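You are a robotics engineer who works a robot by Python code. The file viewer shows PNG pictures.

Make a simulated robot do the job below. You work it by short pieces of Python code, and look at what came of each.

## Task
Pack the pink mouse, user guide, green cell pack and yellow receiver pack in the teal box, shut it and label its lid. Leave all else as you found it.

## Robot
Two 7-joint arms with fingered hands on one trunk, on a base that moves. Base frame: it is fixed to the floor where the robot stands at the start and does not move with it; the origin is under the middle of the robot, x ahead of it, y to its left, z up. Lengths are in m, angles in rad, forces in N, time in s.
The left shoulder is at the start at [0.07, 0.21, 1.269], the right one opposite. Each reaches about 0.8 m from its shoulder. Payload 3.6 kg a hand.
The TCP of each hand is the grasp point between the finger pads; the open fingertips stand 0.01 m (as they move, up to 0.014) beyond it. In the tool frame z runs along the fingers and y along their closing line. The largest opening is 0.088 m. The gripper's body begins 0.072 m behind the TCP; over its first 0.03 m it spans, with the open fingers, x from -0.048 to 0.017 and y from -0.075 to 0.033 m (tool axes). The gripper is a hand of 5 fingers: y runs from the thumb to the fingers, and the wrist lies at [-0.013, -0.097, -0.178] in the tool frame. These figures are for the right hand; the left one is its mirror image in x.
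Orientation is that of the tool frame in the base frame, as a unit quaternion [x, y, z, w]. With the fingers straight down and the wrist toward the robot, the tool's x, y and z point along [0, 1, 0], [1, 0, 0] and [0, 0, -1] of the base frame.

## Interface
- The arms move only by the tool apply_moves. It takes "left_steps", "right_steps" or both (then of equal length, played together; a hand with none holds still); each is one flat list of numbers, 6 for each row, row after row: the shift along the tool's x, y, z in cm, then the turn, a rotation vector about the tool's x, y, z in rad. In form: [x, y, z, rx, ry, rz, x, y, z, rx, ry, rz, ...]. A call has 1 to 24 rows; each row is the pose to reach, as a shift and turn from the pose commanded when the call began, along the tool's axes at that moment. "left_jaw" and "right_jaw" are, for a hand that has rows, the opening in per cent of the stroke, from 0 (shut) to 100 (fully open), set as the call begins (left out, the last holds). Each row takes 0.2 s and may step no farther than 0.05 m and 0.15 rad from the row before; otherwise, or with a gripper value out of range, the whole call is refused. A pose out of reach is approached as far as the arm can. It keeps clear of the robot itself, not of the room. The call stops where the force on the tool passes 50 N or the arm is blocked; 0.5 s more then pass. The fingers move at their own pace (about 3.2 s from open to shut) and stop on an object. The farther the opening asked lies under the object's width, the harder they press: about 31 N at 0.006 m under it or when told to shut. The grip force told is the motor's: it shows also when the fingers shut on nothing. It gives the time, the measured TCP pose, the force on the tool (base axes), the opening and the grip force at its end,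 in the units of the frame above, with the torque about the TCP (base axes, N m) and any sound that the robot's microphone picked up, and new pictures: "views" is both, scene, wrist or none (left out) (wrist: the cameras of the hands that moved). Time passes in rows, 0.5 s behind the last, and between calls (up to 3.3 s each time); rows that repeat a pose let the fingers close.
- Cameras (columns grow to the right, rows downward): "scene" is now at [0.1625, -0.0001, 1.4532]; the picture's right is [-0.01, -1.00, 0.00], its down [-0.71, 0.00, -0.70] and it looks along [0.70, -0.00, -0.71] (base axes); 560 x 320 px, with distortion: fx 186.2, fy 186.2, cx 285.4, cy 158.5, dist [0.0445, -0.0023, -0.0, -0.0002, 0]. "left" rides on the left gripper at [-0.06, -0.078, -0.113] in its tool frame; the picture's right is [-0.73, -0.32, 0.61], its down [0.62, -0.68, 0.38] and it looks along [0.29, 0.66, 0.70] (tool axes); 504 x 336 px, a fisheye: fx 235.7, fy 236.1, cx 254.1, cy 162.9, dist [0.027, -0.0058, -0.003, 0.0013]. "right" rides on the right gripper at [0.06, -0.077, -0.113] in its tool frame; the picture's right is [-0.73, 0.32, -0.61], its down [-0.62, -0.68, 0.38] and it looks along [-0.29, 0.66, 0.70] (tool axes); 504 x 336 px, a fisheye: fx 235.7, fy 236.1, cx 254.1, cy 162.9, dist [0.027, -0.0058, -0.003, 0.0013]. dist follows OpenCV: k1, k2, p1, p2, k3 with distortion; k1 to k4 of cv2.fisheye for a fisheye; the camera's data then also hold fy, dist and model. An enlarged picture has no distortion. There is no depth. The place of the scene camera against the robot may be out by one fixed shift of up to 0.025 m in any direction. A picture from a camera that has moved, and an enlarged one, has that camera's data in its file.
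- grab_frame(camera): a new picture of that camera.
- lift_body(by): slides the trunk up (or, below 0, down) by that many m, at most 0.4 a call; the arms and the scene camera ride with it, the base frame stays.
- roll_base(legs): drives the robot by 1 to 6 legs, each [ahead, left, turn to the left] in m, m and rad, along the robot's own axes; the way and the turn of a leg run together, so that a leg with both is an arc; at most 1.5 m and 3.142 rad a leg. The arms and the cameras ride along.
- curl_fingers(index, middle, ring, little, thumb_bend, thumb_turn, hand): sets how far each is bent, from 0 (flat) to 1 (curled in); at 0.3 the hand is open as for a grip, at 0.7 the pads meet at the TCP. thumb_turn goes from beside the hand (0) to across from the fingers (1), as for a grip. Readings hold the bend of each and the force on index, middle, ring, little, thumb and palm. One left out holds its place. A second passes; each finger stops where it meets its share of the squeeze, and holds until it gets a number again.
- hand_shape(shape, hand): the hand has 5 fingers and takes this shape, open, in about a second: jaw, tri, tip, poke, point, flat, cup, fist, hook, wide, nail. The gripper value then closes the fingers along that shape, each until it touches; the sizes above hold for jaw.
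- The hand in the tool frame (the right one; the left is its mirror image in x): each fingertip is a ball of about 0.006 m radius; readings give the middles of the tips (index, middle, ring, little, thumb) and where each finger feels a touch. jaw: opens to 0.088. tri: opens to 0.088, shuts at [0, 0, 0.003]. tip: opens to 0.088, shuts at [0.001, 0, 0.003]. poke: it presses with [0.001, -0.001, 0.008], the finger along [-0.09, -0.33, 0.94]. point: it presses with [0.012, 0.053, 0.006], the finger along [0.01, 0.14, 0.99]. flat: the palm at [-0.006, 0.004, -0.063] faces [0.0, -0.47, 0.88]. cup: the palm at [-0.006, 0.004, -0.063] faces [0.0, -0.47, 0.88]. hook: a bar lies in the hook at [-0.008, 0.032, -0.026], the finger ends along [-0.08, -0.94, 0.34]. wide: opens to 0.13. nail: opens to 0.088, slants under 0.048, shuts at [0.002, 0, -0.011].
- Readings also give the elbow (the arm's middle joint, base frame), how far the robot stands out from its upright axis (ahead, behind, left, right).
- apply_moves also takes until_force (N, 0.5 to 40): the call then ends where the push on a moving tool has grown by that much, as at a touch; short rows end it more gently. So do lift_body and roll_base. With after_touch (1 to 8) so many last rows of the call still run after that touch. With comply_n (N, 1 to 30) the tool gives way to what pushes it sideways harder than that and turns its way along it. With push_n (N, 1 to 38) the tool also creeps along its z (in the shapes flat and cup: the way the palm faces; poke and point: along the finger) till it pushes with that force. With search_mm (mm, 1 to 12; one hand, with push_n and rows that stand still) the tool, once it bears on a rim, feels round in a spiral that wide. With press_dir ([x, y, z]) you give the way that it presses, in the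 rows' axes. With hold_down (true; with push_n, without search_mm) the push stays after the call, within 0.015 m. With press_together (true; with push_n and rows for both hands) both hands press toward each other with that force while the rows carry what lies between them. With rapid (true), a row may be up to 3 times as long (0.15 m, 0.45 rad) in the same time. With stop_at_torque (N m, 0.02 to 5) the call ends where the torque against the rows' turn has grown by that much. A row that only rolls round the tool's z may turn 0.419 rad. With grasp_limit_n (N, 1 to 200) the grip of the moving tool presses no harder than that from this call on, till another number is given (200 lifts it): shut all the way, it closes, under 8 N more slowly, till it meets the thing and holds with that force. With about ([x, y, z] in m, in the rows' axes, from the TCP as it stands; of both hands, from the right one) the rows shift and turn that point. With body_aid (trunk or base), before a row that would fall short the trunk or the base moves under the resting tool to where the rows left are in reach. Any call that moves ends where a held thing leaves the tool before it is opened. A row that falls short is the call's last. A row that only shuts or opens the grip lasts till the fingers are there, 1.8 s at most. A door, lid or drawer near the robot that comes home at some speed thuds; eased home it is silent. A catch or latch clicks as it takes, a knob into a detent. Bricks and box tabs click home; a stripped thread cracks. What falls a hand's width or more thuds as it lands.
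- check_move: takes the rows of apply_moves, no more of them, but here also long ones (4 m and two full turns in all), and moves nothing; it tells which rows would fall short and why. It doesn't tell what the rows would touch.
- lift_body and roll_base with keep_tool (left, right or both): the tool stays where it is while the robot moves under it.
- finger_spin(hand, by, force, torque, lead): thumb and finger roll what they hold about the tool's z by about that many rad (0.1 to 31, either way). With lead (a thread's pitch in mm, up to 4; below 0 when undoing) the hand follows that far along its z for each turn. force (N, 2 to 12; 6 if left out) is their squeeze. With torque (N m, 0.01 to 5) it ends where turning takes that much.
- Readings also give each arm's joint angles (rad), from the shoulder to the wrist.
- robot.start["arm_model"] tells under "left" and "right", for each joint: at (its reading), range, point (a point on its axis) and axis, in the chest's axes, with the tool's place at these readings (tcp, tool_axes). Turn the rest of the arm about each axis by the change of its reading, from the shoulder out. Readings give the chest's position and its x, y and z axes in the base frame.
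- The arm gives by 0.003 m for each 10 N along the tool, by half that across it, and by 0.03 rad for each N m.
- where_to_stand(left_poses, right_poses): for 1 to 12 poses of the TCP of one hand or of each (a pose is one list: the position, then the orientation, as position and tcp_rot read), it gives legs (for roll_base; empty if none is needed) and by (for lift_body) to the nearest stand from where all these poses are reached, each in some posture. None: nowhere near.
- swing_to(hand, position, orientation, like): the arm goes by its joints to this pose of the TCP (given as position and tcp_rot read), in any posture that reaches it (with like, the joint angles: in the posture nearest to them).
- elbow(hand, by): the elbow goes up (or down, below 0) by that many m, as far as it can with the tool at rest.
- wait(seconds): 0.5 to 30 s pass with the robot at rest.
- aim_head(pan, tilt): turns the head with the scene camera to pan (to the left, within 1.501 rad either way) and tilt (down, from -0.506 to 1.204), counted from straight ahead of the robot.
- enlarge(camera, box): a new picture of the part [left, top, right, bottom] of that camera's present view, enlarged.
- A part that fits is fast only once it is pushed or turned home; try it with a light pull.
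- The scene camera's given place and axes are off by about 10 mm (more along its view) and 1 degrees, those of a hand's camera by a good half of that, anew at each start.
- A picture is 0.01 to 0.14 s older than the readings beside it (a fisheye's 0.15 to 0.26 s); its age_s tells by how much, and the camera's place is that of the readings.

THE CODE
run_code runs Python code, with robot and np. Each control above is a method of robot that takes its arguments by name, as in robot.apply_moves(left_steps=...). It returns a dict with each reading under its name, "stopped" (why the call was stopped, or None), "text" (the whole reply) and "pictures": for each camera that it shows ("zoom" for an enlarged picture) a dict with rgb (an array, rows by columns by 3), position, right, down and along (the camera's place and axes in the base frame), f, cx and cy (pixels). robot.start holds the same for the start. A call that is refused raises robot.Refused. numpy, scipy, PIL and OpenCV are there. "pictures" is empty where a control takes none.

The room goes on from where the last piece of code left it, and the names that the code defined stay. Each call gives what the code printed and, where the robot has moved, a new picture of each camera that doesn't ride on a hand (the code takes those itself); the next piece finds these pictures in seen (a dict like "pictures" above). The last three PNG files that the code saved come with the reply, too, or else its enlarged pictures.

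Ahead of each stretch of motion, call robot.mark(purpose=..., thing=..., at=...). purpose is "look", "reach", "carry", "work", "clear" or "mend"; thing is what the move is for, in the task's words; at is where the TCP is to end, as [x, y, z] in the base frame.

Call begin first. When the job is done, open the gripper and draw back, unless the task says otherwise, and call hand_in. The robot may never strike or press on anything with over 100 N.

Request:
begin()

```text
The code runs in /workdir/runs/start0.
time: 0.0
left_position: [0.4518, 0.1894, 1.0188]
left_tcp_rot: [0.707, 0.708, 0.0, -0.001]
left_contact_force: [0.4, -0.8, 0.0]
left_ft_torque: [0.01, -0.01, 0.01]
left_grip_width: 0.0876
left_gripper_force: 0.1
left_shape: jaw
left_bend: [0.3, 0.3, 0.3, 0.3, 0.3, 0.97]
left_finger forces: [0.0, 0.1, 0.0, 0.0, 0.1, 0.0]
left_fingertips: [[-0.0055, 0.0486, 0.0018], [0.0088, 0.0504, 0.003], [0.0223, 0.0502, 0.0001], [0.0363, 0.0479, -0.0161], [0.0003, -0.0502, 0.0006]]
left_joint angles: [1.218, 1.079, -1.456, 2.327, 0.693, -1.351, 1.321]
left_elbow: [0.2294, 0.4651, 1.2162]
right_position: [0.4457, -0.1604, 0.8961]
right_tcp_rot: [0.707, 0.707, -0.001, -0.001]
right_contact_force: [-0.3, -1.1, -0.3]
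right_ft_torque: [0.02, -0.02, -0.01]
right_grip_width: 0.0878
right_gripper_force: 0.0
right_shape: jaw
right_bend: [0.3, 0.3, 0.3, 0.3, 0.3, 0.97]
right_finger forces: [0.0, 0.1, 0.0, 0.1, 0.1, 0.0]
right_fingertips: [[0.0054, 0.0485, 0.0019], [-0.0096, 0.0505, 0.0028], [-0.023, 0.0501, 0.0002], [-0.0366, 0.0485, -0.0161], [0.0002, -0.05, 0.0004]]
right_joint angles: [0.248, 0.682, -0.712, 2.136, 0.19, -1.384, 0.892]
right_elbow: [0.1515, -0.3906, 1.034]
trunk travel left (down, up): [-0.804, 0.136]
robot x, y, heading: [-0.0009, -0.0001, -0.001]
stands out: [0.515, 0.267, 0.531, 0.464]
chest position: [0.0035, 0.0007, 1.2683]
chest axes: [[1.0, 0.0, -0.0021], [0.0, 1.0, -0.0003], [0.0021, 0.0003, 1.0]]
head pan, tilt: [-0.005, 0.789]
at 0 s; pictures: scene
```

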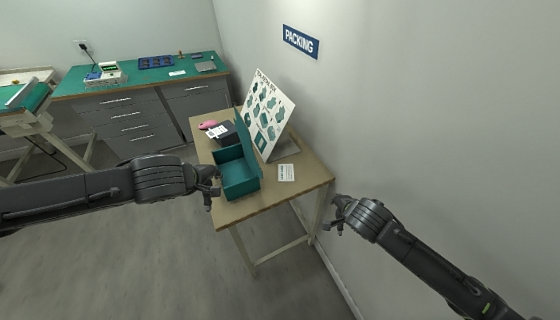

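```python
from PIL import Image
import json
def save(p,name):
    Image.fromarray(p['rgb']).save(name)
r=robot.enlarge(camera='scene',box=[180,60,340,240]); save(r['pictures']['zoom'],'z1.png')
print({k:v for k,v in r['pictures']['zoom'].items() if k!='rgb'}, r['pictures']['zoom']['rgb'].shape)
r=robot.enlarge(camera='scene',box=[230,60,305,170]); save(r['pictures']['zoom'],'z2.png')
r=robot.enlarge(camera='scene',box=[185,105,275,205]); save(r['pictures']['zoom'],'z3.png')
print(robot.start.keys()); print(robot.start['arm_model'])
```

```text
{'position': array([ 1.6250e-01, -1.0000e-04,  1.4532e+00]), 'right': array([-5.e-03, -1.e+00,  3.e-04]), 'down': array([-0.7108,  0.0034, -0.7034]), 'along': array([ 0.7034, -0.0037, -0.7108]), 'f': 332.7, 'cx': 324.1, 'cy': 173.7, 'age_s': 0.016} (318, 560, 3)
dict_keys(['stopped', 'text', 'time', 'left_position', 'left_tcp_rot', 'left_contact_force', 'left_ft_torque', 'left_grip_width', 'left_gripper_force', 'left_shape', 'left_bend', 'left_finger forces', 'left_fingertips', 'left_joint angles', 'left_elbow', 'right_position', 'right_tcp_rot', 'right_contact_force', 'right_ft_torque', 'right_grip_width', 'right_gripper_force', 'right_shape', 'right_bend', 'right_finger forces', 'right_fingertips', 'right_joint angles', 'right_elbow', 'trunk travel left (down, up)', 'robot x, y, heading', 'stands out', 'chest position', 'chest axes', 'head pan, tilt', 'pictures', 'arm_model'])
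{'left': {'at': [1.21841, 1.07931, -1.45508, 2.32583, 0.6922, -1.35088, 1.32191], 'range': [[-1.15192, 2.96706], [-0.40143, 2.56563], [-2.56563, 2.56563], [0.03491, 2.51327], [-2.86234, 2.86234], [-1.41372, 1.41372], [-3.00197, 3.00197]], 'point': [[0.0673, 0.142, 0.0003], [0.0673, 0.2099, 0.0003], [0.1081, 0.2911, -0.0145], [0.2284, 0.4668, -0.0549], [0.2852, 0.388, -0.0649], [0.3494, 0.2008, -0.0706], [0.3826, 0.2008, -0.1145]], 'axis': [[0.0, -1.0, -0.0003], [0.3432, -0.0003, 0.9393], [-0.4432, -0.8817, 0.1617], [-0.2454, -0.0542, -0.9679], [-0.3241, 0.9456, 0.0292], [-0.772, -0.2465, -0.5859], [-0.6043, -0.0011, 0.7968]], 'slides': [False, False, False, False, False, False, False], 'tcp': [0.4468, 0.1884, -0.2482], 'tool_axes': [[-0.0008, 1.0, 0.0008], [1.0, 0.0008, 0.0031], [0.0031, 0.0008, -1.0]]}, 'right': {'at': [0.24853, 0.6819, -0.71192, 2.13593, 0.19111, -1.38422, 0.89274], 'range': [[-1.15192, 2.96706], [-0.40143, 2.56563], [-2.56563, 2.56563], [0.03491, 2.51327], [-2.86234, 2.86234], [-1.41372, 1.41372], [-3.00197, 3.00197]], 'point': [[0.0673, -0.1427, 0.0002], [0.0673, -0.2106, 0.0002], [0.085, -0.2686, -0.069], [0.1507, -0.3892, -0.2367], [0.2246, -0.3254, -0.2375], [0.3439, -0.1737, -0.1931], [0.3772, -0.1737, -0.2369]], 'axis': [[0.0, -1.0, -0.0003], [-0.9688, 0.0001, -0.248], [0.1926, -0.6301, -0.7523], [0.5146, -0.5879, 0.6241], [0.6026, 0.7658, 0.2246], [0.6211, -0.6267, 0.4706], [0.6042, 0.0004, -0.7968]], 'slides': [False, False, False, False, False, False, False], 'tcp': [0.4413, -0.1611, -0.3706], 'tool_axes': [[-0.0009, 1.0, -0.0002], [1.0, 0.0009, 0.003], [0.003, -0.0002, -1.0]]}}
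at 0 s; pictures: z1.png, z2.png, z3.png
```

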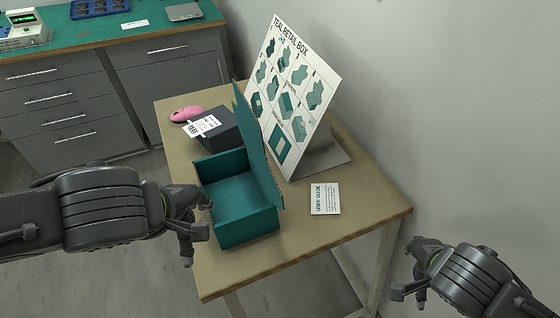

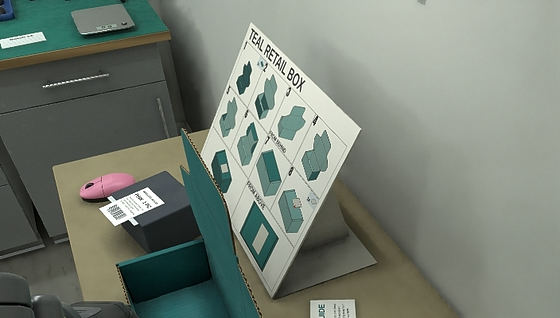

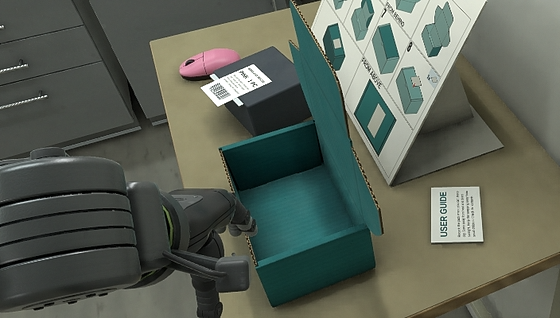

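```python
import cv2
from scipy.spatial.transform import Rotation as Rot
SD=np.array([0.0445,-0.0023,0,-0.0002,0])
def ray(p,u,v):
    f=p['f']; fy=p.get('fy',f)
    K=np.array([[f,0,p['cx']],[0,fy,p['cy']],[0,0,1.]])
    pt=np.array([[[u,v]]],float)
    if 'dist' in p and p['dist'] is not None:
        if 'fish' in str(p.get('model','')):
            x,y=cv2.fisheye.undistortPoints(pt,K,np.array(p['dist'],float))[0,0]
        else:
            x,y=cv2.undistortPoints(pt,K,np.array(p['dist'],float))[0,0]
    else:
        x,y=(u-p['cx'])/f,(v-p['cy'])/fy
    d=x*np.array(p['right'])+y*np.array(p['down'])+np.array(p['along'])
    return np.array(p['position'],float),d/np.linalg.norm(d)
def onz(p,u,v,z):
    o,d=ray(p,u,v); return o+d*(z-o[2])/d[2]
def tri(*obs):
    A=np.zeros((3,3));b=np.zeros(3)
    rs=[ray(*o) for o in obs]
    for o,d in rs:
        M=np.eye(3)-np.outer(d,d);A+=M;b+=M@o
    x=np.linalg.solve(A,b)
    return x,[float(np.linalg.norm(np.cross(x-o,d))) for o,d in rs]
def proj(p,X):
    X=np.atleast_2d(np.array(X,float))-np.array(p['position'])
    c=np.stack([X@np.array(p['right']),X@np.array(p['down']),X@np.array(p['along'])],1)
    f=p['f']; fy=p.get('fy',f)
    K=np.array([[f,0,p['cx']],[0,fy,p['cy']],[0,0,1.]])
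    if 'dist' in p and p['dist'] is not None:
        if 'fish' in str(p.get('model','')):
            return cv2.fisheye.projectPoints(c[:,None,:],np.zeros(3),np.zeros(3),K,np.array(p['dist'],float))[0][:,0]
        return cv2.projectPoints(c,np.zeros(3),np.zeros(3),K,np.array(p['dist'],float))[0][:,0]
    return np.stack([c[:,0]/c[:,2]*f+p['cx'],c[:,1]/c[:,2]*fy+p['cy']],1)
np.set_printoptions(precision=4,suppress=True,linewidth=150)
S0=robot.grab_frame(camera='scene')['pictures']['scene']
print({k:v for k,v in S0.items() if k!='rgb'})
print('legs floor',onz(S0,254,277,0),onz(S0,311,243,0))
for z in (0.7,0.75,0.8):
    print(z,[onz(S0,u,v,z) for u,v in [(216,229),(334,178),(189,117)]])
r=robot.enlarge(camera='scene',box=[60,30,240,130]); save(r['pictures']['zoom'],'z1.png');Z0a=r['pictures']['zoom']
r=robot.enlarge(camera='scene',box=[130,40,230,90]); save(r['pictures']['zoom'],'z2.png')
r=robot.enlarge(camera='scene',box=[185,105,275,205]);Z0b=r['pictures']['zoom']
r=robot.enlarge(camera='scene',box=[180,100,350,290]); save(r['pictures']['zoom'],'z3.png');Z0c=r['pictures']['zoom']
```

```text
{'position': array([ 0.1625, -0.0001,  1.4532]), 'right': array([-0.005 , -1.    ,  0.0003]), 'down': array([-0.7108,  0.0034, -0.7034]), 'along': array([ 0.7034, -0.0037, -0.7108]), 'f': 186.2, 'cx': 285.4, 'cy': 158.5, 'fy': 186.2, 'dist': array([ 0.0445, -0.0023, -0.    , -0.0002,  0.    ]), 'model': 'radial', 'age_s': 0.016}
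legs floor [0.4909 0.207  0.    ] [ 0.7048 -0.1959  0.    ]
0.7 [array([0.5023, 0.2827, 0.7   ]), array([ 0.7656, -0.2532,  0.7   ]), array([1.3299, 0.6853, 0.7   ])]
0.75 [array([0.4797, 0.2639, 0.75  ]), array([ 0.7256, -0.2364,  0.75  ]), array([1.2524, 0.6398, 0.75  ])]
0.8 [array([0.4571, 0.2452, 0.8   ]), array([ 0.6856, -0.2196,  0.8   ]), array([1.1749, 0.5943, 0.8   ])]
at 0 s; pictures: z1.png, z2.png, z3.png
```

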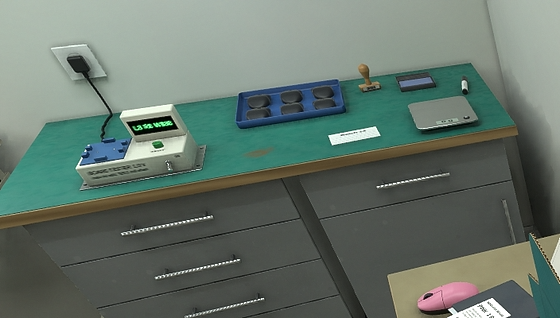

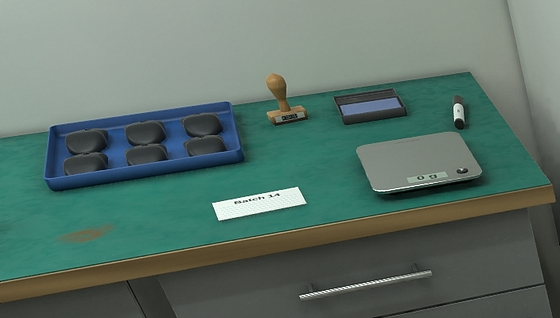

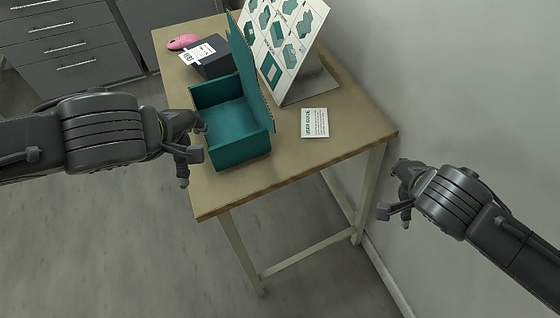

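```python
robot.mark(purpose='look',thing='floor on the way to the packing table',at=[0.45,0.19,1.02])
r=robot.aim_head(pan=1.0,tilt=0.8)
S1=r['pictures']['scene']
```

```text
at 2 s; pictures: scene
```

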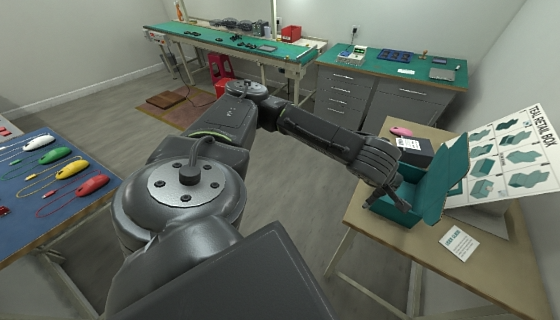

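```python
print({k:v for k,v in S1.items() if k!='rgb'})
for z in (0.7,0.75,0.8):
    print(z,[onz(S1,u,v,z) for u,v in [(122,181),(47,127),(0,262),(343,220),(388,116)]])
print(tri((S0,216,229),(S1,343,220)),tri((S0,189,117),(S1,388,116)))
print('bench floor',[onz(S1,u,v,0) for u,v in [(313,125),(290,107),(326,277),(135,107),(185,131)]])
r=robot.enlarge(camera='scene',box=[0,100,150,270]); save(r['pictures']['zoom'],'z1.png')
r=robot.enlarge(camera='scene',box=[440,95,560,215]); save(r['pictures']['zoom'],'z2.png')
r=robot.enlarge(camera='scene',box=[340,105,500,275]); save(r['pictures']['zoom'],'z3.png')
```

```text
{'position': array([0.1117, 0.092 , 1.4522]), 'right': array([ 0.8418, -0.5398, -0.0016]), 'down': array([-0.388 , -0.6031, -0.697 ]), 'along': array([ 0.3752,  0.5873, -0.7171]), 'f': 186.2, 'cx': 285.4, 'cy': 158.5, 'fy': 186.2, 'dist': array([ 0.0445, -0.0023, -0.    , -0.0002,  0.    ]), 'model': 'radial', 'age_s': 0.026}
0.7 [array([-0.2525,  1.0124,  0.7   ]), array([-0.6084,  1.7537,  0.7   ]), array([-0.5962,  0.822 ,  0.7   ]), array([0.5144, 0.2704, 0.7   ]), array([1.3442, 0.6681, 0.7   ])]
0.75 [array([-0.2282,  0.9512,  0.75  ]), array([-0.5605,  1.6433,  0.75  ]), array([-0.5491,  0.7735,  0.75  ]), array([0.4876, 0.2585, 0.75  ]), array([1.2623, 0.6298, 0.75  ])]
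0.8 [array([-0.204,  0.89 ,  0.8  ]), array([-0.5126,  1.5328,  0.8   ]), array([-0.5021,  0.725 ,  0.8   ]), array([0.4609, 0.2466, 0.8   ]), array([1.1804, 0.5915, 0.8   ])]
(array([0.4569, 0.2447, 0.8042]), [0.0017024187500856878, 0.0017024187500856232]) (array([1.1301, 0.568 , 0.8298]), [0.0007769855564736613, 0.0007769855564735878])
bench floor [array([1.5078, 1.6018, 0.    ]), array([1.5027, 2.1396, 0.    ]), array([0.5061, 0.2117, 0.    ]), array([-0.3848,  3.3132,  0.    ]), array([0.0738, 2.3655, 0.    ])]
at 2 s; pictures: z1.png, z2.png, z3.png
```

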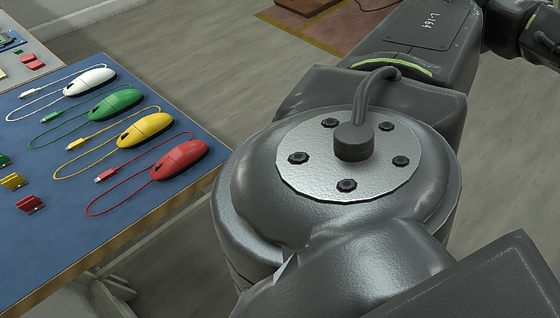

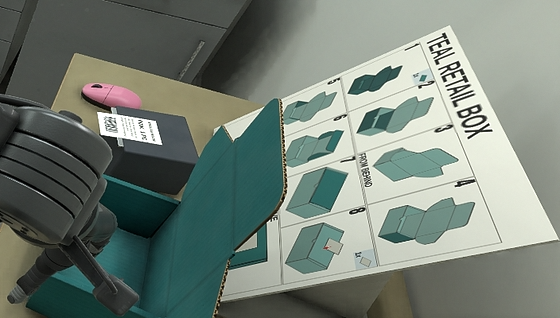

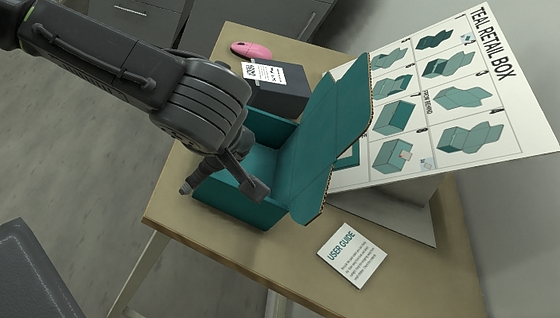

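```python
robot.mark(purpose='look',thing='green cell pack and yellow receiver pack',at=[0.45,0.19,1.02])
r=robot.aim_head(pan=1.5,tilt=0.6)
S2=r['pictures']['scene']
r=robot.enlarge(camera='scene',box=[0,90,220,290]); save(r['pictures']['zoom'],'z1.png')
r=robot.grab_frame(camera='left'); save(r['pictures']['left'],'z2.png');L0=r['pictures']['left']
r=robot.grab_frame(camera='right'); save(r['pictures']['right'],'z3.png');R0=r['pictures']['right']
```

```text
at 3 s; pictures: scene, z1.png, z2.png, z3.png
```

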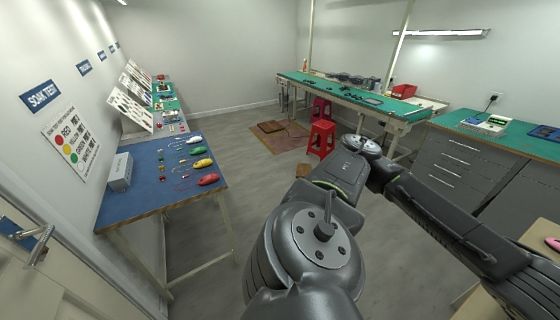

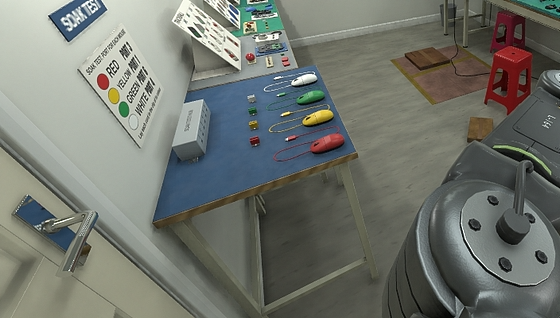

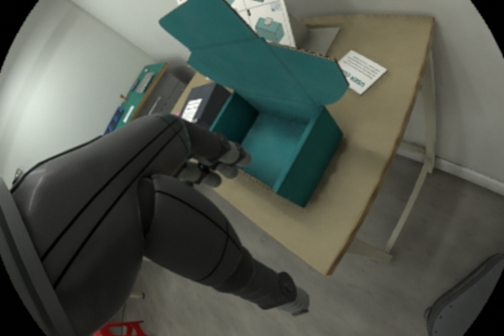

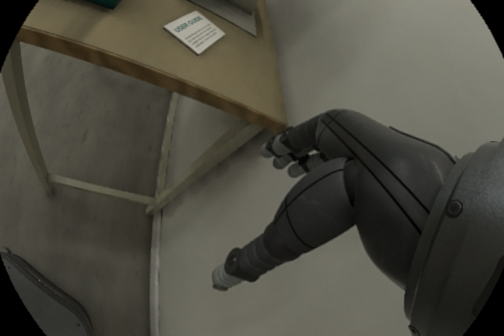

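```python
print({k:v for k,v in L0.items() if k!='rgb'})
print('front near',tri((S0,216,228),(S1,343,220),(L0,329,275)))
print('back near',tri((S0,334,178),(L0,433,16),(R0,286,125)))
print('box corner bottom',tri((Z0b,273,306),(L0,305,207)))
print('box corner top',tri((Z0b,256,266),(L0,277,191)))
print('box back corner bottom',tri((Z0b,375,265),(L0,343,136)))
print('lid top far',tri((Z0c,227,8),(L0,160,20)))
print('blue table',[onz(S2,u,v,0.76) for u,v in [(227,185),(94,232),(197,131)]])
```

```text
{'position': array([0.3742, 0.1304, 1.1311]), 'right': array([-0.3225, -0.7261, -0.6073]), 'down': array([-0.6829,  0.6227, -0.382 ]), 'along': array([ 0.6555,  0.2915, -0.6967]), 'f': 235.7, 'cx': 254.1, 'cy': 162.9, 'fy': 236.1, 'dist': array([ 0.027 , -0.0058, -0.003 ,  0.0013]), 'model': 'fisheye', 'age_s': 0.224}
front near (array([0.4187, 0.2187, 0.8801]), [0.005997917428019528, 0.008877814730249695, 0.006974361305665457])
back near (array([ 0.671 , -0.2123,  0.8078]), [0.007276187319471431, 0.005367267563600157, 0.005675756423604994])
box corner bottom (array([0.4463, 0.1642, 0.9925]), [0.005200655038049574, 0.00520065503804939])
box corner top (array([0.221 , 0.0399, 1.3648]), [0.006448760135680675, 0.006448760135680704])
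box back corner bottom (array([0.6105, 0.1027, 0.8073]), [0.012430161217934273, 0.01243016121793412])
lid top far (array([0.8153, 0.1932, 1.0878]), [0.00034460128586227297, 0.0003446012858621842])
blue table [array([-0.2093,  0.9245,  0.76  ]), array([-0.704 ,  0.6786,  0.76  ]), array([-0.5878,  1.6337,  0.76  ])]
at 3 s; pictures: none, as the robot has not moved
```

```python
T0=np.array([0.458,0.245,0]); th=-1.12
def Rz(a): return Rot.from_euler('z',a).as_matrix()
RT=Rz(th)
def toT(X): return (np.array(X)-T0)@RT
def toB(X): return np.array(X)@RT.T+T0
for n,(u,v,z) in dict(boxfr=(273,306,.8),boxbr=(375,265,.8),boxfr_top=(256,266,.87),boxfl_top=(220,150,.87),boxbl_top=(315,121,.87),mouse=(208,63,.82),label=(205,90,.87),guide=(456,215,.8),stand=(390,185,.8)).items():
    X=onz(Z0b,u,v,z);print(n,X,toT(X))
print(onz(L0,427,312,0.25),onz(L0,500,255,0.25),onz(R0,5,250,0.25),onz(R0,88,320,0.25))
```

```text
boxfr [0.5687 0.2266 0.8   ] [0.0648 0.0916 0.8   ]
boxbr [0.6309 0.1036 0.8   ] [0.2026 0.094  0.8   ]
boxfr_top [0.5799 0.234  0.87  ] [0.063 0.105 0.87 ]
boxfl_top [0.7814 0.3316 0.87  ] [0.0629 0.3288 0.87  ]
boxbl_top [0.8443 0.2061 0.87  ] [0.2033 0.3307 0.87  ]
mouse [1.0658 0.4449 0.82  ] [0.0849 0.6342 0.82  ]
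label [0.9208 0.3934 0.87  ] [0.068  0.4812 0.87  ]
guide [ 0.7178 -0.0052  0.8   ] [0.3384 0.1248 0.8   ]
stand [0.7775 0.094  0.8   ] [0.2751 0.2218 0.8   ]
[0.2124 0.1773 0.25  ] [ 0.2091 -0.126   0.25  ] [0.2283 0.1372 0.25  ] [ 0.2179 -0.1686  0.25  ]
at 3 s; pictures: none, as the robot has not moved
```

```python
robot.mark(purpose='reach',thing='packing table with the teal box',at=list(toB([0.05,0.49,1.12])))
r=robot.lift_body(by=0.10)
r=robot.aim_head(pan=0.0,tilt=0.9)
r=robot.roll_base(legs=[[0.13,0.57,0],[0.286,0.385,-1.12]])
print(r['text'])
```

```text
time: 13.1
left_position: [0.928, 0.4158, 1.1189]
left_tcp_rot: [0.974, 0.227, 0.0, -0.001]
left_contact_force: [-0.1, -0.7, 0.4]
left_ft_torque: [-0.01, 0.02, 0.02]
left_grip_width: 0.0876
left_gripper_force: 0.1
left_shape: jaw
left_bend: [0.3, 0.3, 0.3, 0.3, 0.3, 0.97]
left_finger forces: [0.0, 0.0, 0.0, 0.1, 0.0, 0.0]
left_fingertips: [[-0.0055, 0.0486, 0.0018], [0.0088, 0.0504, 0.003], [0.0223, 0.0502, 0.0001], [0.0363, 0.0479, -0.0161], [0.0003, -0.0502, 0.0006]]
left_joint angles: [1.222, 1.08, -1.461, 2.327, 0.691, -1.349, 1.325]
left_elbow: [1.0799, 0.7348, 1.3129]
right_position: [0.6097, 0.2674, 0.9956]
right_tcp_rot: [0.974, 0.226, 0.0, -0.001]
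right_contact_force: [0.2, -0.4, 0.1]
right_ft_torque: [-0.02, -0.01, -0.01]
right_grip_width: 0.0878
right_gripper_force: 0.2
right_shape: jaw
right_bend: [0.3, 0.3, 0.3, 0.3, 0.3, 0.97]
right_finger forces: [0.0, 0.0, 0.0, 0.1, 0.1, 0.0]
right_fingertips: [[0.0054, 0.0485, 0.0019], [-0.0096, 0.0505, 0.0028], [-0.023, 0.0501, 0.0002], [-0.0366, 0.0485, -0.0161], [0.0002, -0.05, 0.0004]]
right_joint angles: [0.246, 0.682, -0.712, 2.135, 0.19, -1.382, 0.892]
right_elbow: [0.2795, 0.4295, 1.1351]
trunk travel left (down, up): [-0.905, 0.035]
robot x, y, heading: [0.5598, 0.7387, -1.12]
stands out: [0.514, 0.267, 0.53, 0.465]
chest position: [0.5604, 0.7353, 1.3696]
chest axes: [[0.4397, -0.8982, -0.0013], [0.8982, 0.4397, 0.0006], [0.0001, -0.0014, 1.0]]
head pan, tilt: [0.0, 0.899]
cut short: leg 2
at 13 s; pictures: scene
```

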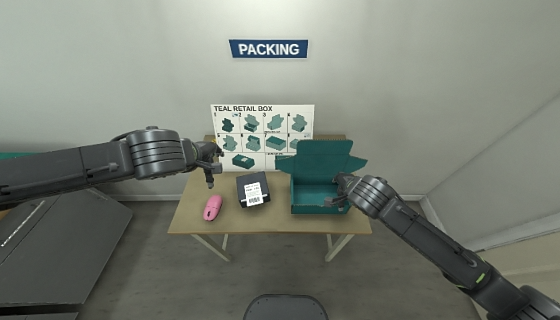

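```python
S3=seen['scene']; print(r['stopped'])
def zoom(cam,box,name=None):
    p=robot.enlarge(camera=cam,box=box)['pictures']['zoom']
    if name: save(p,name)
    return p
Z3a=zoom('scene',[205,100,320,175],'z1.png')
Z3b=zoom('scene',[265,135,385,225],'z2.png')
Z3c=zoom('scene',[180,160,290,230],'z3.png')
```

```text
None
at 13 s; pictures: z1.png, z2.png, z3.png
```

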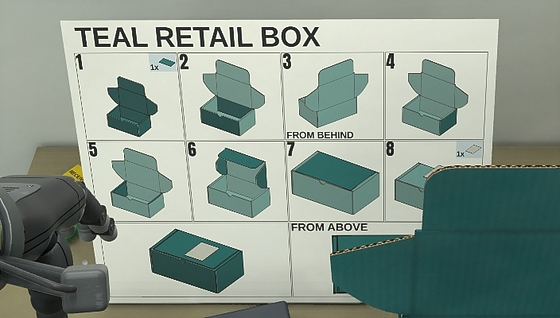

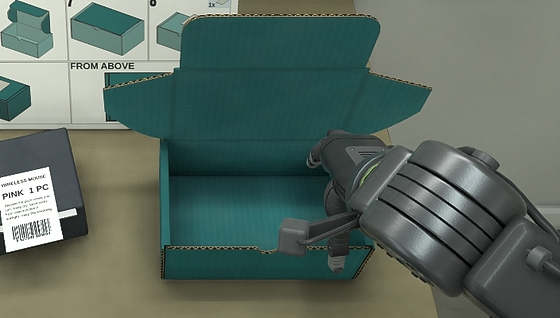

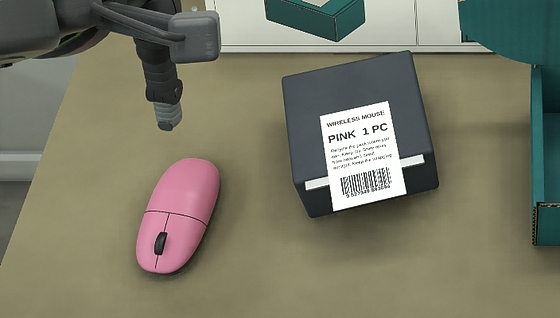

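```python
def grab(cam,name=None):
    p=robot.grab_frame(camera=cam)['pictures'][cam]
    if name: Image.fromarray(p['rgb']).resize((p['rgb'].shape[1]*2,p['rgb'].shape[0]*2),Image.LANCZOS).save(name)
    return p
L3=grab('left','z1.png');R3=grab('right','z2.png')
Z3d=zoom('scene',[185,128,245,178],'z3.png')
```

```text
at 13 s; pictures: z1.png, z2.png, z3.png
```

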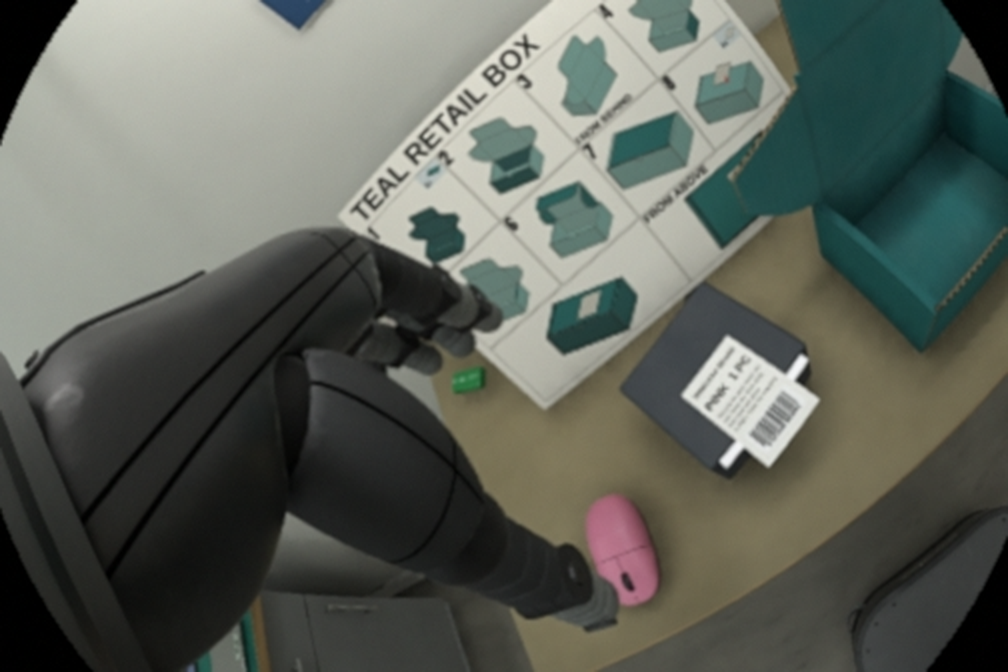

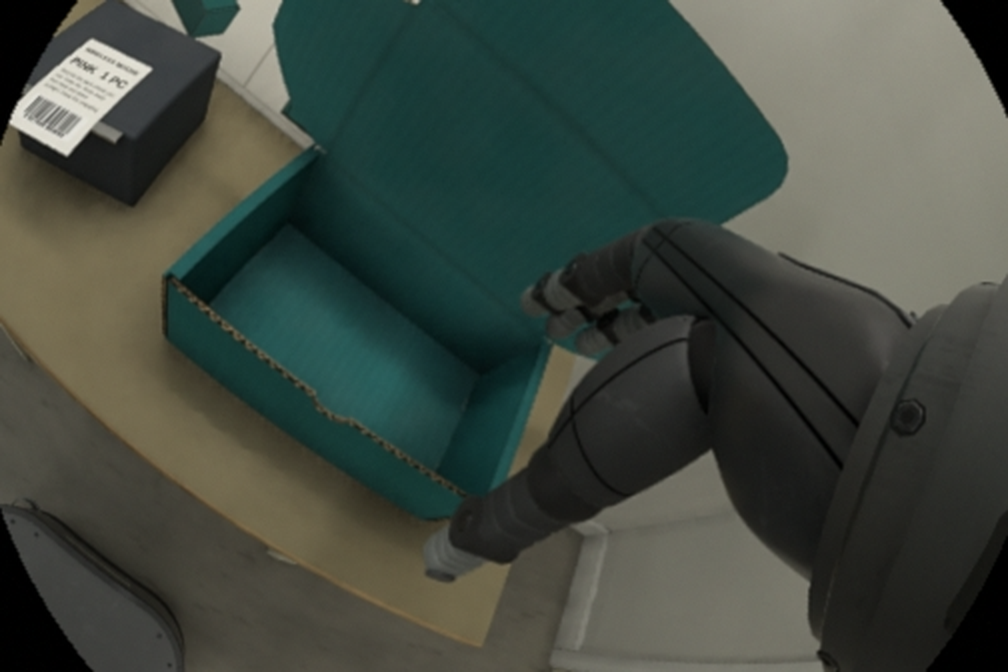

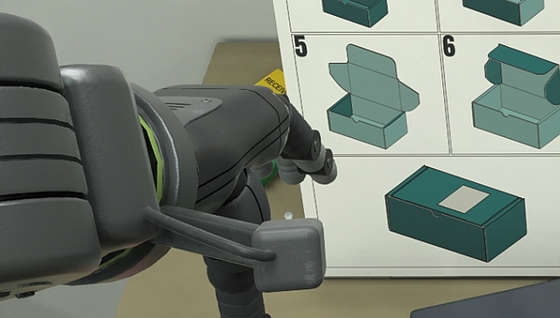

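```python
zoom('scene',[238,132,290,156],'z1.png');zoom('scene',[222,150,282,172],'z2.png');zoom('scene',[212,110,268,156],'z3.png')
```

```text
at 13 s; pictures: z1.png, z2.png, z3.png
```

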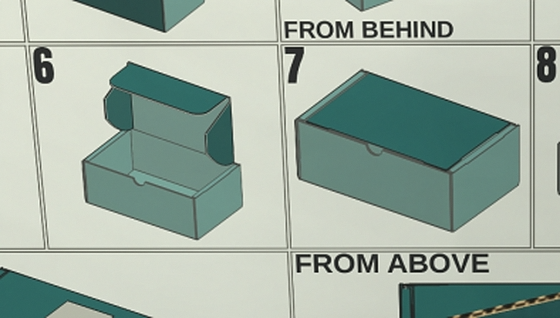

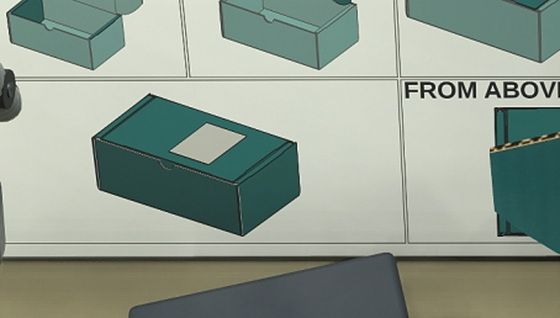

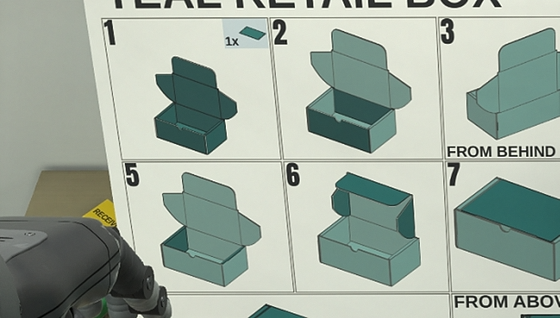

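```python
ZL3a=zoom('left',[290,125,440,245],'z1.png');ZL3b=zoom('left',[350,0,504,180],'z2.png');ZR3a=zoom('right',[0,0,180,180],'z3.png')
for p in (ZL3a,ZL3b,ZR3a): print(p['rgb'].shape,p['f'],p['cx'],p['cy'],p['along'])
```

```text
(504, 504, 3) 569.2 -87.7 179.1 [ 0.5488 -0.4621 -0.6966]
(504, 504, 3) 222.9 25.8 477.9 [ 0.5488 -0.4621 -0.6966]
(504, 504, 3) 222.7 477.3 477.3 [ 0.0293 -0.7169 -0.6965]
at 13 s; pictures: z1.png, z2.png, z3.png
```

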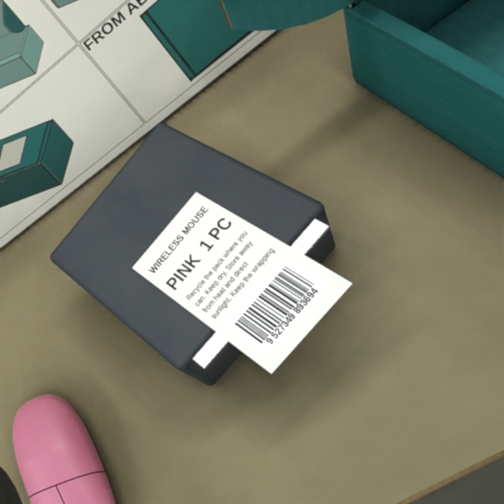

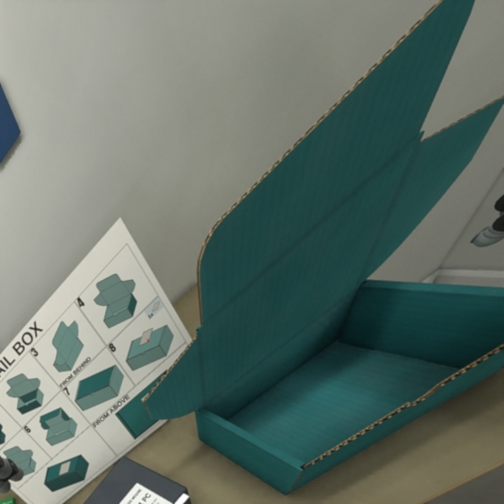

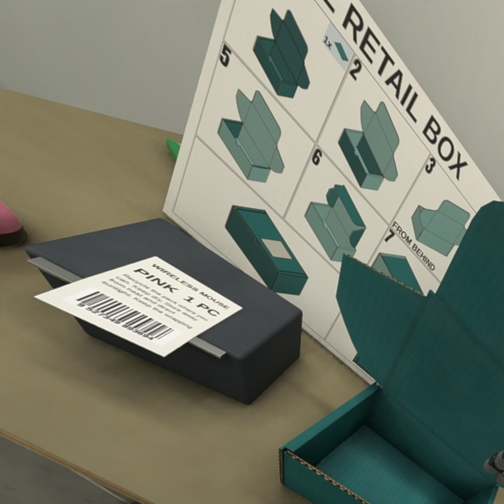

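```python
ZL3c=zoom('left',[205,160,295,220],'z1.png');ZL3d=zoom('left',[255,235,365,315],'z2.png');ZR3b=zoom('right',[140,130,320,330],'z3.png')
```

```text
at 13 s; pictures: z1.png, z2.png, z3.png
```

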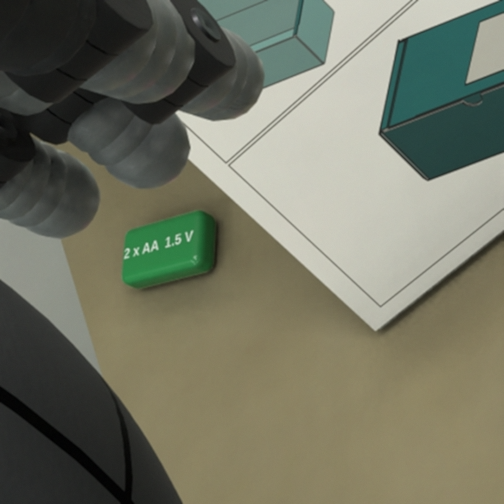

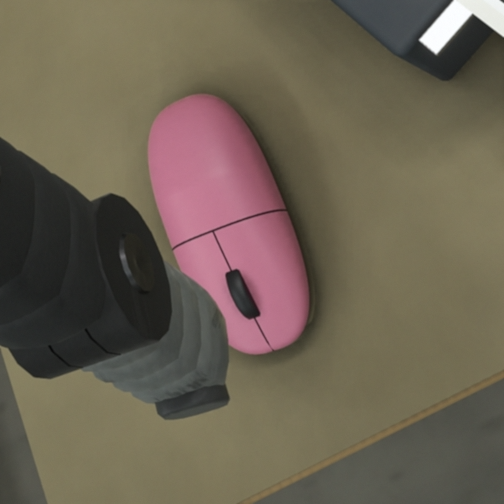

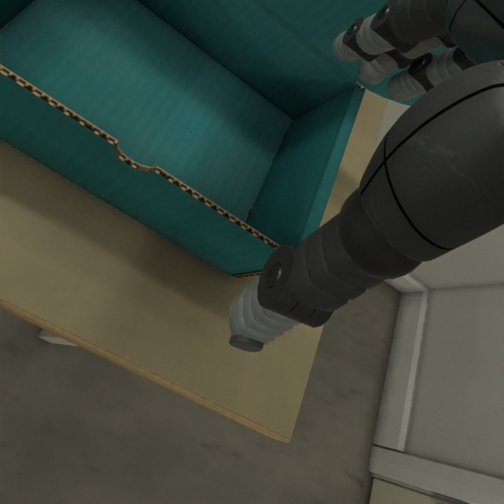

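```python
from scipy.optimize import least_squares
CAL={'s':np.zeros(6),'l':np.zeros(6),'r':np.zeros(6)}
def cal(p,c):
    c=CAL[c] if isinstance(c,str) else c
    R=np.stack([p['right'],p['down'],p['along']],1)
    q={k:v for k,v in p.items()}
    q['position']=np.array(p['position'])+R@c[:3]
    R2=R@Rot.from_rotvec(c[3:]).as_matrix()
    q['right'],q['down'],q['along']=R2.T
    return q
OBS={
'labTL':[('s',Z3c,320,116),('l',ZL3a,133,267),('r',ZR3a,159,253)],
'labTR':[('s',Z3c,387,100),('l',ZL3a,196,192),('r',ZR3a,242,308)],
'labBR':[('s',Z3c,406,194),('l',ZL3a,352,283),('r',ZR3a,165,357)],
'labBL':[('s',Z3c,332,211),('l',ZL3a,272,374),('r',ZR3a,34,296)],
'boardBL':[('l',ZL3c,377,331),('r',ZR3a,163,213)],
'boardTR':[('l',ZL3b,120,218),('s',Z3a,500,19)],
'boardTL':[('l',L3,169,108),('s',Z3a,60,19)],
'boxFLt':[('s',Z3b,161,248),('r',ZR3a,280,449),('l',ZL3b,299,470)],
'boxFLb':[('s',Z3b,163,279),('l',ZL3b,286,494),('r',ZR3a,281,484)],
'boxBLin':[('s',Z3b,170,176),('r',ZR3a,359,425)],
'boxBRin':[('l',ZL3b,338,341),('r',ZR3b,292,120)],
'wingL':[('s',Z3b,104,88),('l',ZL3b,142,399),('r',ZR3a,344,255)],
'lidL':[('s',Z3b,174,69),('l',ZL3b,201,327),('r',ZR3a,437,292)],
'lidR':[('s',Z3b,376,70),('l',ZL3b,422,132)],
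'tabFR':[('r',ZR3b,289,439),('s',S3,372,233)],
'mouseS':[('s',Z3c,168,214),('l',ZL3d,214,231)],
'notch':[('s',Z3b,268,252),('r',ZR3b,131,162),('l',ZL3b,438,386)],
}
def BA(OBS,verbose=True):
    names=list(OBS)
    X0=np.array([tri(*[(cal(p,c),u,v) for c,p,u,v in OBS[n]])[0] for n in names])
    sig={'s':[.015]*3+[.017]*3,'l':[.004]*3+[.008]*3,'r':[.004]*3+[.008]*3}
    def res(x):
        C={k:x[6*i:6*i+6] for i,k in enumerate('slr')}
        X=x[18:].reshape(-1,3);o=[]
        for n,P in zip(names,X):
            for c,p,u,v in OBS[n]:
                o+=list((proj(cal(p,C[c]),P)[0]-[u,v])/np.hypot(1.2,p['f']*0.002))
        for k in 'slr': o+=list(C[k]/sig[k])
        return np.array(o)
    s=least_squares(res,np.r_[CAL['s'],CAL['l'],CAL['r'],X0.ravel()],loss='soft_l1',x_scale=0.01)
    for i,k in enumerate('slr'): CAL[k]=s.x[6*i:6*i+6]
    X=s.x[18:].reshape(-1,3)
    if verbose:
        print(CAL)
        for n,P in zip(names,X): print(n,toT(P),[round(float(np.linalg.norm(proj(cal(p,c),P)[0]-[u,v])),1) for c,p,u,v in OBS[n]])
    return dict(zip(names,X))
PT=BA(OBS)
```

```text
{'s': array([ 0.0073, -0.0015,  0.013 , -0.0105, -0.0163, -0.016 ]), 'l': array([-0.0021, -0.0012,  0.0047,  0.004 , -0.0004, -0.0007]), 'r': array([ 0.0001,  0.0043, -0.0045,  0.0018, -0.0007,  0.0008])}
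labTL [0.1301 0.4753 0.8817] [1.4, 1.7, 2.2]
labTR [0.1463 0.4189 0.8798] [1.1, 0.2, 0.6]
labBR [0.0606 0.3937 0.8764] [0.0, 0.6, 0.5]
labBL [0.0435 0.4517 0.8773] [0.8, 0.8, 0.5]
boardBL [0.2415 0.6182 0.8083] [2.9, 1.9]
boardTR [0.4023 0.2004 1.0685] [0.1, 0.2]
boardTL [0.3907 0.62   1.0703] [0.2, 0.2]
boxFLt [0.0484 0.2887 0.8863] [0.7, 0.2, 0.2]
boxFLb [0.0475 0.2872 0.8069] [1.7, 0.3, 0.4]
boxBLin [0.1571 0.2794 0.8333] [5.6, 1.4]
boxBRin [0.1776 0.0879 0.8172] [0.8, 0.6]
wingL [0.1812 0.3535 0.9837] [1.5, 2.0, 2.1]
lidL [0.1802 0.2762 1.0196] [3.9, 1.1, 2.2]
lidR [0.1898 0.076  1.0129] [0.4, 0.2]
tabFR [-0.0061 -0.0264  0.7839] [0.2, 1.0]
mouseS [0.0581 0.6063 0.829 ] [0.1, 0.1]
notch [0.0444 0.1809 0.8987] [2.2, 0.5, 4.6]
at 13 s; pictures: none, as the robot has not moved
```

```python
def oz(c,p,u,v,z): return toT(onz(cal(p,c),u,v,z))
print('yellow',[oz('s',Z3d,u,v,0.81) for u,v in [(253,86),(278,68),(288,100)]])
print('green',[oz('l',ZL3c,u,v,0.815) for u,v in [(123,232),(207,209),(212,262),(127,286)]])
print('mouse',[oz('l',ZL3d,u,v,0.818) for u,v in [(180,98),(272,352),(172,248),(289,210)]],[oz('s',Z3c,u,v,0.818) for u,v in [(198,158),(155,274),(145,211),(209,224)]])
print('guide old',[oz('s',Z0b,u,v,0.803) for u,v in [(431,187),(479,186),(483,241),(431,243)]], 'box old',oz('s',Z0b,273,306,.8),oz('s',Z0b,375,265,.8),oz('s',Z0b,220,150,.88))
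print('table',[oz('s',S3,u,v,0.80) for u,v in [(168,233),(372,233),(205,135),(345,135)]])
AM=robot.start['arm_model']
def fk(h,q,full=False):
    m=AM[h];R=np.eye(3);t=np.zeros(3);pts=[];axs=[]
    for i in range(7):
        p=np.array(m['point'][i]);a=np.array(m['axis'][i]);a=a/np.linalg.norm(a)
        pts.append(R@p+t);axs.append(R@a)
        Ri=cv2.Rodrigues(a*(q[i]-m['at'][i]))[0]
        t=R@(p-Ri@p)+t;R=R@Ri
    P=R@np.array(m['tcp'])+t;Rt=R@np.array(m['tool_axes']).T
    return (P,Rt,np.array(pts),np.array(axs)) if full else (P,Rt)
ST=r
def chest(st=None):
    st=st or ST
    return toT(st['chest position']),RT.T@np.array(st['chest axes']).T
def pose(h,st=None):
    st=st or ST
    return toT(st[h+'_position']),RT.T@Rot.from_quat(st[h+'_tcp_rot']).as_matrix()
for h in ('left','right'):
    P,R=fk(h,ST[h+'_joint angles']);c,C=chest();print(c+C@P,pose(h)[0]);print(C@R,pose(h)[1])
print(chest())
```

```text
yellow [array([0.4272, 0.712 , 0.81  ]), array([0.4482, 0.6965, 0.81  ]), array([0.4123, 0.679 , 0.81  ])]
green [array([0.3702, 0.7152, 0.815 ]), array([0.3465, 0.6671, 0.815 ]), array([0.3199, 0.6745, 0.815 ]), array([0.3417, 0.7224, 0.815 ])]
mouse [array([0.1174, 0.5971, 0.818 ]), array([0.0113, 0.6104, 0.818 ]), array([0.0628, 0.6336, 0.818 ]), array([0.0528, 0.5745, 0.818 ])] [array([0.1176, 0.598 , 0.818 ]), array([0.0092, 0.6074, 0.818 ]), array([0.0649, 0.6321, 0.818 ]), array([0.0544, 0.5723, 0.818 ])]
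guide old [array([0.3181, 0.181 , 0.803 ]), array([0.3827, 0.1532, 0.803 ]), array([0.3428, 0.0608, 0.803 ]), array([0.2778, 0.0872, 0.803 ])] box old [0.0629 0.0822 0.8   ] [0.1979 0.0871 0.8   ] [0.0571 0.2996 0.88  ]
table [array([-0.0323,  0.7476,  0.8   ]), array([-0.014 , -0.0168,  0.8   ]), array([0.4836, 0.7629, 0.8   ]), array([ 0.5027, -0.0045,  0.8   ])]
[0.0485 0.4962 1.1205] [0.051  0.4975 1.1189]
[[-0.0051  1.      0.0018]
 [ 1.      0.0051  0.001 ]
 [ 0.001   0.0018 -1.    ]] [[-0.0071  1.     -0.002 ]
 [ 1.      0.0071  0.0004]
 [ 0.0005 -0.0019 -1.    ]]
[0.0443 0.1468 0.9973] [0.0459 0.1463 0.9956]
[[-0.0062  1.      0.0008]
 [ 1.      0.0062  0.    ]
 [ 0.0001  0.0008 -1.    ]] [[-0.0052  1.     -0.002 ]
 [ 1.      0.0052  0.0004]
 [ 0.0005 -0.0019 -1.    ]]
(array([-0.3967,  0.3058,  1.3696]), array([[ 1.    , -0.0044,  0.0013],
       [ 0.0044,  1.    , -0.0005],
       [-0.0013,  0.0006,  1.    ]]))
at 13 s; pictures: none, as the robot has not moved
```

```python
from scipy.spatial.transform import Slerp
from scipy.ndimage import gaussian_filter1d
RD=np.array([[0,1,0],[1,0,0],[0,0,-1.]])
def ori(yaw,pitch=0,roll=0):
    # pitch>0: fingers tip toward tool +y (forward); roll>0: about the horizontal closing line (fingers swing to the left of it)
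    return Rz(np.radians(yaw))@Rot.from_euler('x',np.radians(roll)).as_matrix()@Rot.from_euler('y',-np.radians(pitch)).as_matrix()@RD
def ik(h,P,R,ch=None,q0=None,w=0.02):
    c,C=ch if ch is not None else chest()
    Pc=C.T@(np.array(P)-c);Rc=C.T@R
    rg=np.array(AM[h]['range']);q0=np.clip(np.array(q0 if q0 is not None else ST[h+'_joint angles']),rg[:,0]+.03,rg[:,1]-.03)
    def f(q):
        p,r_=fk(h,q);return np.r_[(p-Pc)*10,Rot.from_matrix(r_@Rc.T).as_rotvec()*2,w*(q-q0)]
    def J(q):
        p,r_,pts,ax=fk(h,q,True);return np.vstack([np.cross(ax,p-pts).T*10,ax.T*2,w*np.eye(7)])
    s=least_squares(f,q0,J,bounds=(rg[:,0]+.02,rg[:,1]-.02),max_nfev=60)
    p,r_,pts,ax=fk(h,s.x,True)
    return s.x,np.linalg.norm(s.fun[:3])/10,np.linalg.norm(s.fun[3:6])/2,c+pts@C.T
def rep(h,P,R,ch=None,q0=None,name=''):
    q,e,a,pts=ik(h,P,R,ch,q0);print(name,h,np.round(q,2),'err %.3f %.3f'%(e,a),'elb',np.round(pts[3],2),'wr',np.round(pts[5],2));return q
def dense(start,wps,smooth=0.02,vs=0.045,ws=0.135):
    Ps=[start[0]]+[np.array(w[0],float) for w in wps];Rs=[start[1]]
    for w in wps: Rs.append(Rs[-1] if w[1] is None else w[1])
    s=[0]
    for i in range(1,len(Ps)):
        s.append(s[-1]+max(np.linalg.norm(Ps[i]-Ps[i-1])/vs,Rot.from_matrix(Rs[i]@Rs[i-1].T).magnitude()/ws,1e-4))
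    s=np.array(s);u=np.linspace(0,s[-1],400)
    P=np.stack([np.interp(u,s,np.array(Ps)[:,k]) for k in range(3)],1)
    if smooth and len(wps)>1:
        sg=min(smooth/vs/(u[1]),60);n=399
        Pp=np.vstack([2*P[0]-P[n:0:-1],P,2*P[-1]-P[-2::-1]])
        P=gaussian_filter1d(Pp,sg,axis=0)[n:n+400]
    return P,Slerp(s,Rot.from_matrix(Rs))(np.clip(u,0,s[-1])).as_matrix(),s[-1]
def plan(left=None,right=None,smooth=0.02,vs=0.045,ws=0.135,ease=True,n=None):
    D={h:dense(pose(h),w,smooth,vs,ws) for h,w in (('left',left),('right',right)) if w}
    L=max(d[2] for d in D.values())
    N=n or int(np.ceil(L+(1.0 if ease else 0)))
    wgt=np.ones(N)
    if ease and N>2: wgt[0]=.55;wgt[-1]=.45
    fr=np.cumsum(wgt)/wgt.sum();idx=np.round(fr*399).astype(int)
    return {h:[(d[0][i],d[1][i]) for i in idx] for h,d in D.items()}
def rows(ref,ps):
    o=[]
    for P,R in ps: o+=list(ref[1].T@(P-ref[0])*100)+list(Rot.from_matrix(ref[1].T@R).as_rotvec())
    return [round(float(x),4) for x in o]
def show(hs=('left','right')):
    for h in hs:
        P,R=pose(h);print(h,P,'y',R[:,1].round(2),'z',R[:,2].round(2),'F',(RT.T@ST[h+'_contact_force']).round(1),'w',ST[h+'_grip_width'],'gf',ST[h+'_gripper_force'],'ff',ST[h+'_finger forces'],'q',np.round(ST[h+'_joint angles'],2),'elb',toT(ST[h+'_elbow']).round(2))
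    known=('left_','right_','time','trunk travel','robot x','stands out','chest','head pan')
    print('stopped:',ST['stopped'],[l for l in ST['text'].split('\n') if not l.startswith(known) or 'touch' in l or 'mean' in l])
def play(pl,hold=0,**kw):
    global ST
    pl={h:list(p)+[p[-1]]*hold for h,p in pl.items()}
    N=len(next(iter(pl.values())));k=int(np.ceil(N/24));cuts=np.linspace(0,N,k+1).round().astype(int)
    ref={h:pose(h) for h in pl}
    for a,b in zip(cuts[:-1],cuts[1:]):
        ST=robot.apply_moves(**{h+'_steps':rows(ref[h],p[a:b]) for h,p in pl.items()},**kw)
        ref={h:p[b-1] for h,p in pl.items()}
        if ST['stopped']: break
    show(tuple(pl));return ST
def chk(pl):
    N=len(next(iter(pl.values())));idx=np.unique(np.linspace(0,N-1,min(N,24)).round().astype(int))
    print(robot.check_move(**{h+'_steps':rows(pose(h),[p[i] for i in idx]) for h,p in pl.items()})['text'])
def mark(p,t,X): robot.mark(purpose=p,thing=t,at=[float(v) for v in toB(X)])
q=rep('left',[0.063,0.603,0.92],ori(-97),name='above mouse')
q=rep('left',[0.063,0.603,0.815],ori(-97),q0=q,name='mouse')
q=rep('left',[0.10,0.40,0.95],ori(-90),q0=q,name='carry')
q=rep('left',[0.12,0.215,0.94],ori(-90),q0=q,name='above box')
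q=rep('left',[0.12,0.215,0.82],ori(-90),q0=q,name='box')
qr=rep('right',[0.12,-0.09,0.95],ori(67),name='pre')
for cz in (1.37,1.28):
    ch=(np.array([-0.26,0.28,cz]),np.eye(3));print(cz)
    rep('right',[0.325,0.11,0.81],ori(67),ch,qr,'guide')
    rep('right',[0.12,0.14,0.93],ori(10),ch,qr,'guide box')
    rep('right',[0.12,0.14,0.93],ori(90),ch,qr,'guide box')
    rep('left',[0.345,0.695,0.81],ori(-20),ch,q,'green')
    rep('left',[0.42,0.69,0.81],ori(-35),ch,q,'yellow')
    rep('left',[0.12,0.14,0.93],ori(-60),ch,q,'box')
```

```text
above mouse left [ 0.62  0.83 -0.88  1.17  1.73 -1.28 -1.69] err 0.000 0.001 elb [-0.19  0.73  1.2 ] wr [0.09 0.7  1.1 ]
mouse left [ 0.66  0.53 -0.9   0.56  1.72 -1.24 -2.09] err 0.000 0.000 elb [-0.15  0.65  1.16] wr [0.09 0.7  0.99]
carry left [ 0.71  0.51 -0.94  1.34  1.41 -1.15 -1.1 ] err 0.000 0.000 elb [-0.14  0.65  1.17] wr [0.11 0.5  1.13]
above box left [ 0.85  0.   -1.06  0.89  1.26 -1.03 -1.01] err 0.000 0.000 elb [-0.09  0.49  1.18] wr [0.13 0.31 1.12]
box left [ 0.82 -0.26 -0.94  0.2   1.41 -0.77 -1.58] err 0.017 0.064 elb [-0.11  0.41  1.18] wr [0.11 0.32 1.01]
pre right [ 0.54  0.7  -0.24  0.93  1.37 -1.39 -1.5 ] err 0.000 0.001 elb [-0.18 -0.1   1.18] wr [ 0.09 -0.18  1.13]
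1.37
guide right [ 0.81  0.11 -0.38  0.2   1.21 -0.86 -1.7 ] err 0.015 0.058 elb [0.05 0.05 1.18] wr [0.28 0.02 1.  ]
guide box right [-0.33 -0.31  0.05  2.12 -0.03 -1.15 -0.41] err 0.000 0.000 elb [-0.26  0.16  1.08] wr [0.03 0.11 1.11]
guide box right [ 0.14  0.57 -0.47  1.79  1.15 -1.33 -1.11] err 0.000 0.000 elb [-0.13 -0.09  1.11] wr [0.13 0.04 1.11]
green left [ 0.75  0.41 -0.28  0.19  1.36 -0.56 -1.33] err 0.030 0.089 elb [0.02 0.6  1.18] wr [0.23 0.71 1.  ]
yellow left [ 0.82  0.36 -0.19  0.19  1.22 -0.58 -1.49] err 0.080 0.235 elb [0.04 0.59 1.19] wr [0.26 0.69 1.03]
box left [ 0.11 -0.17 -0.7   1.59  0.16 -1.17 -0.36] err 0.000 0.000 elb [-0.14  0.42  1.08] wr [0.08 0.23 1.11]
1.28
guide right [ 0.68  0.27 -0.45  0.79  1.11 -1.12 -1.26] err 0.000 0.000 elb [ 0.02 -0.    1.07] wr [0.3  0.02 0.99]
guide box right [ 0.22  0.81 -0.81  2.36  0.22 -1.39  0.91] err 0.000 0.002 elb [-0.12 -0.14  1.06] wr [0.03 0.11 1.11]
guide box right [ 0.27  0.72 -0.51  2.01  1.28 -1.39 -0.87] err 0.000 0.000 elb [-0.1  -0.12  1.06] wr [0.13 0.04 1.11]
green left [ 0.97  0.45 -0.68  0.05  1.66 -0.76 -1.29] err 0.004 0.016 elb [0.05 0.61 1.14] wr [0.26 0.74 0.99]
yellow left [ 0.95  0.42 -0.36  0.19  1.27 -0.75 -1.37] err 0.043 0.159 elb [0.06 0.61 1.14] wr [0.29 0.72 1.  ]
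box left [ 0.36 -0.03 -0.91  1.81  0.32 -1.39 -0.02] err 0.000 0.000 elb [-0.07  0.46  1.  ] wr [0.08 0.23 1.11]
at 13 s; pictures: none, as the robot has not moved
```

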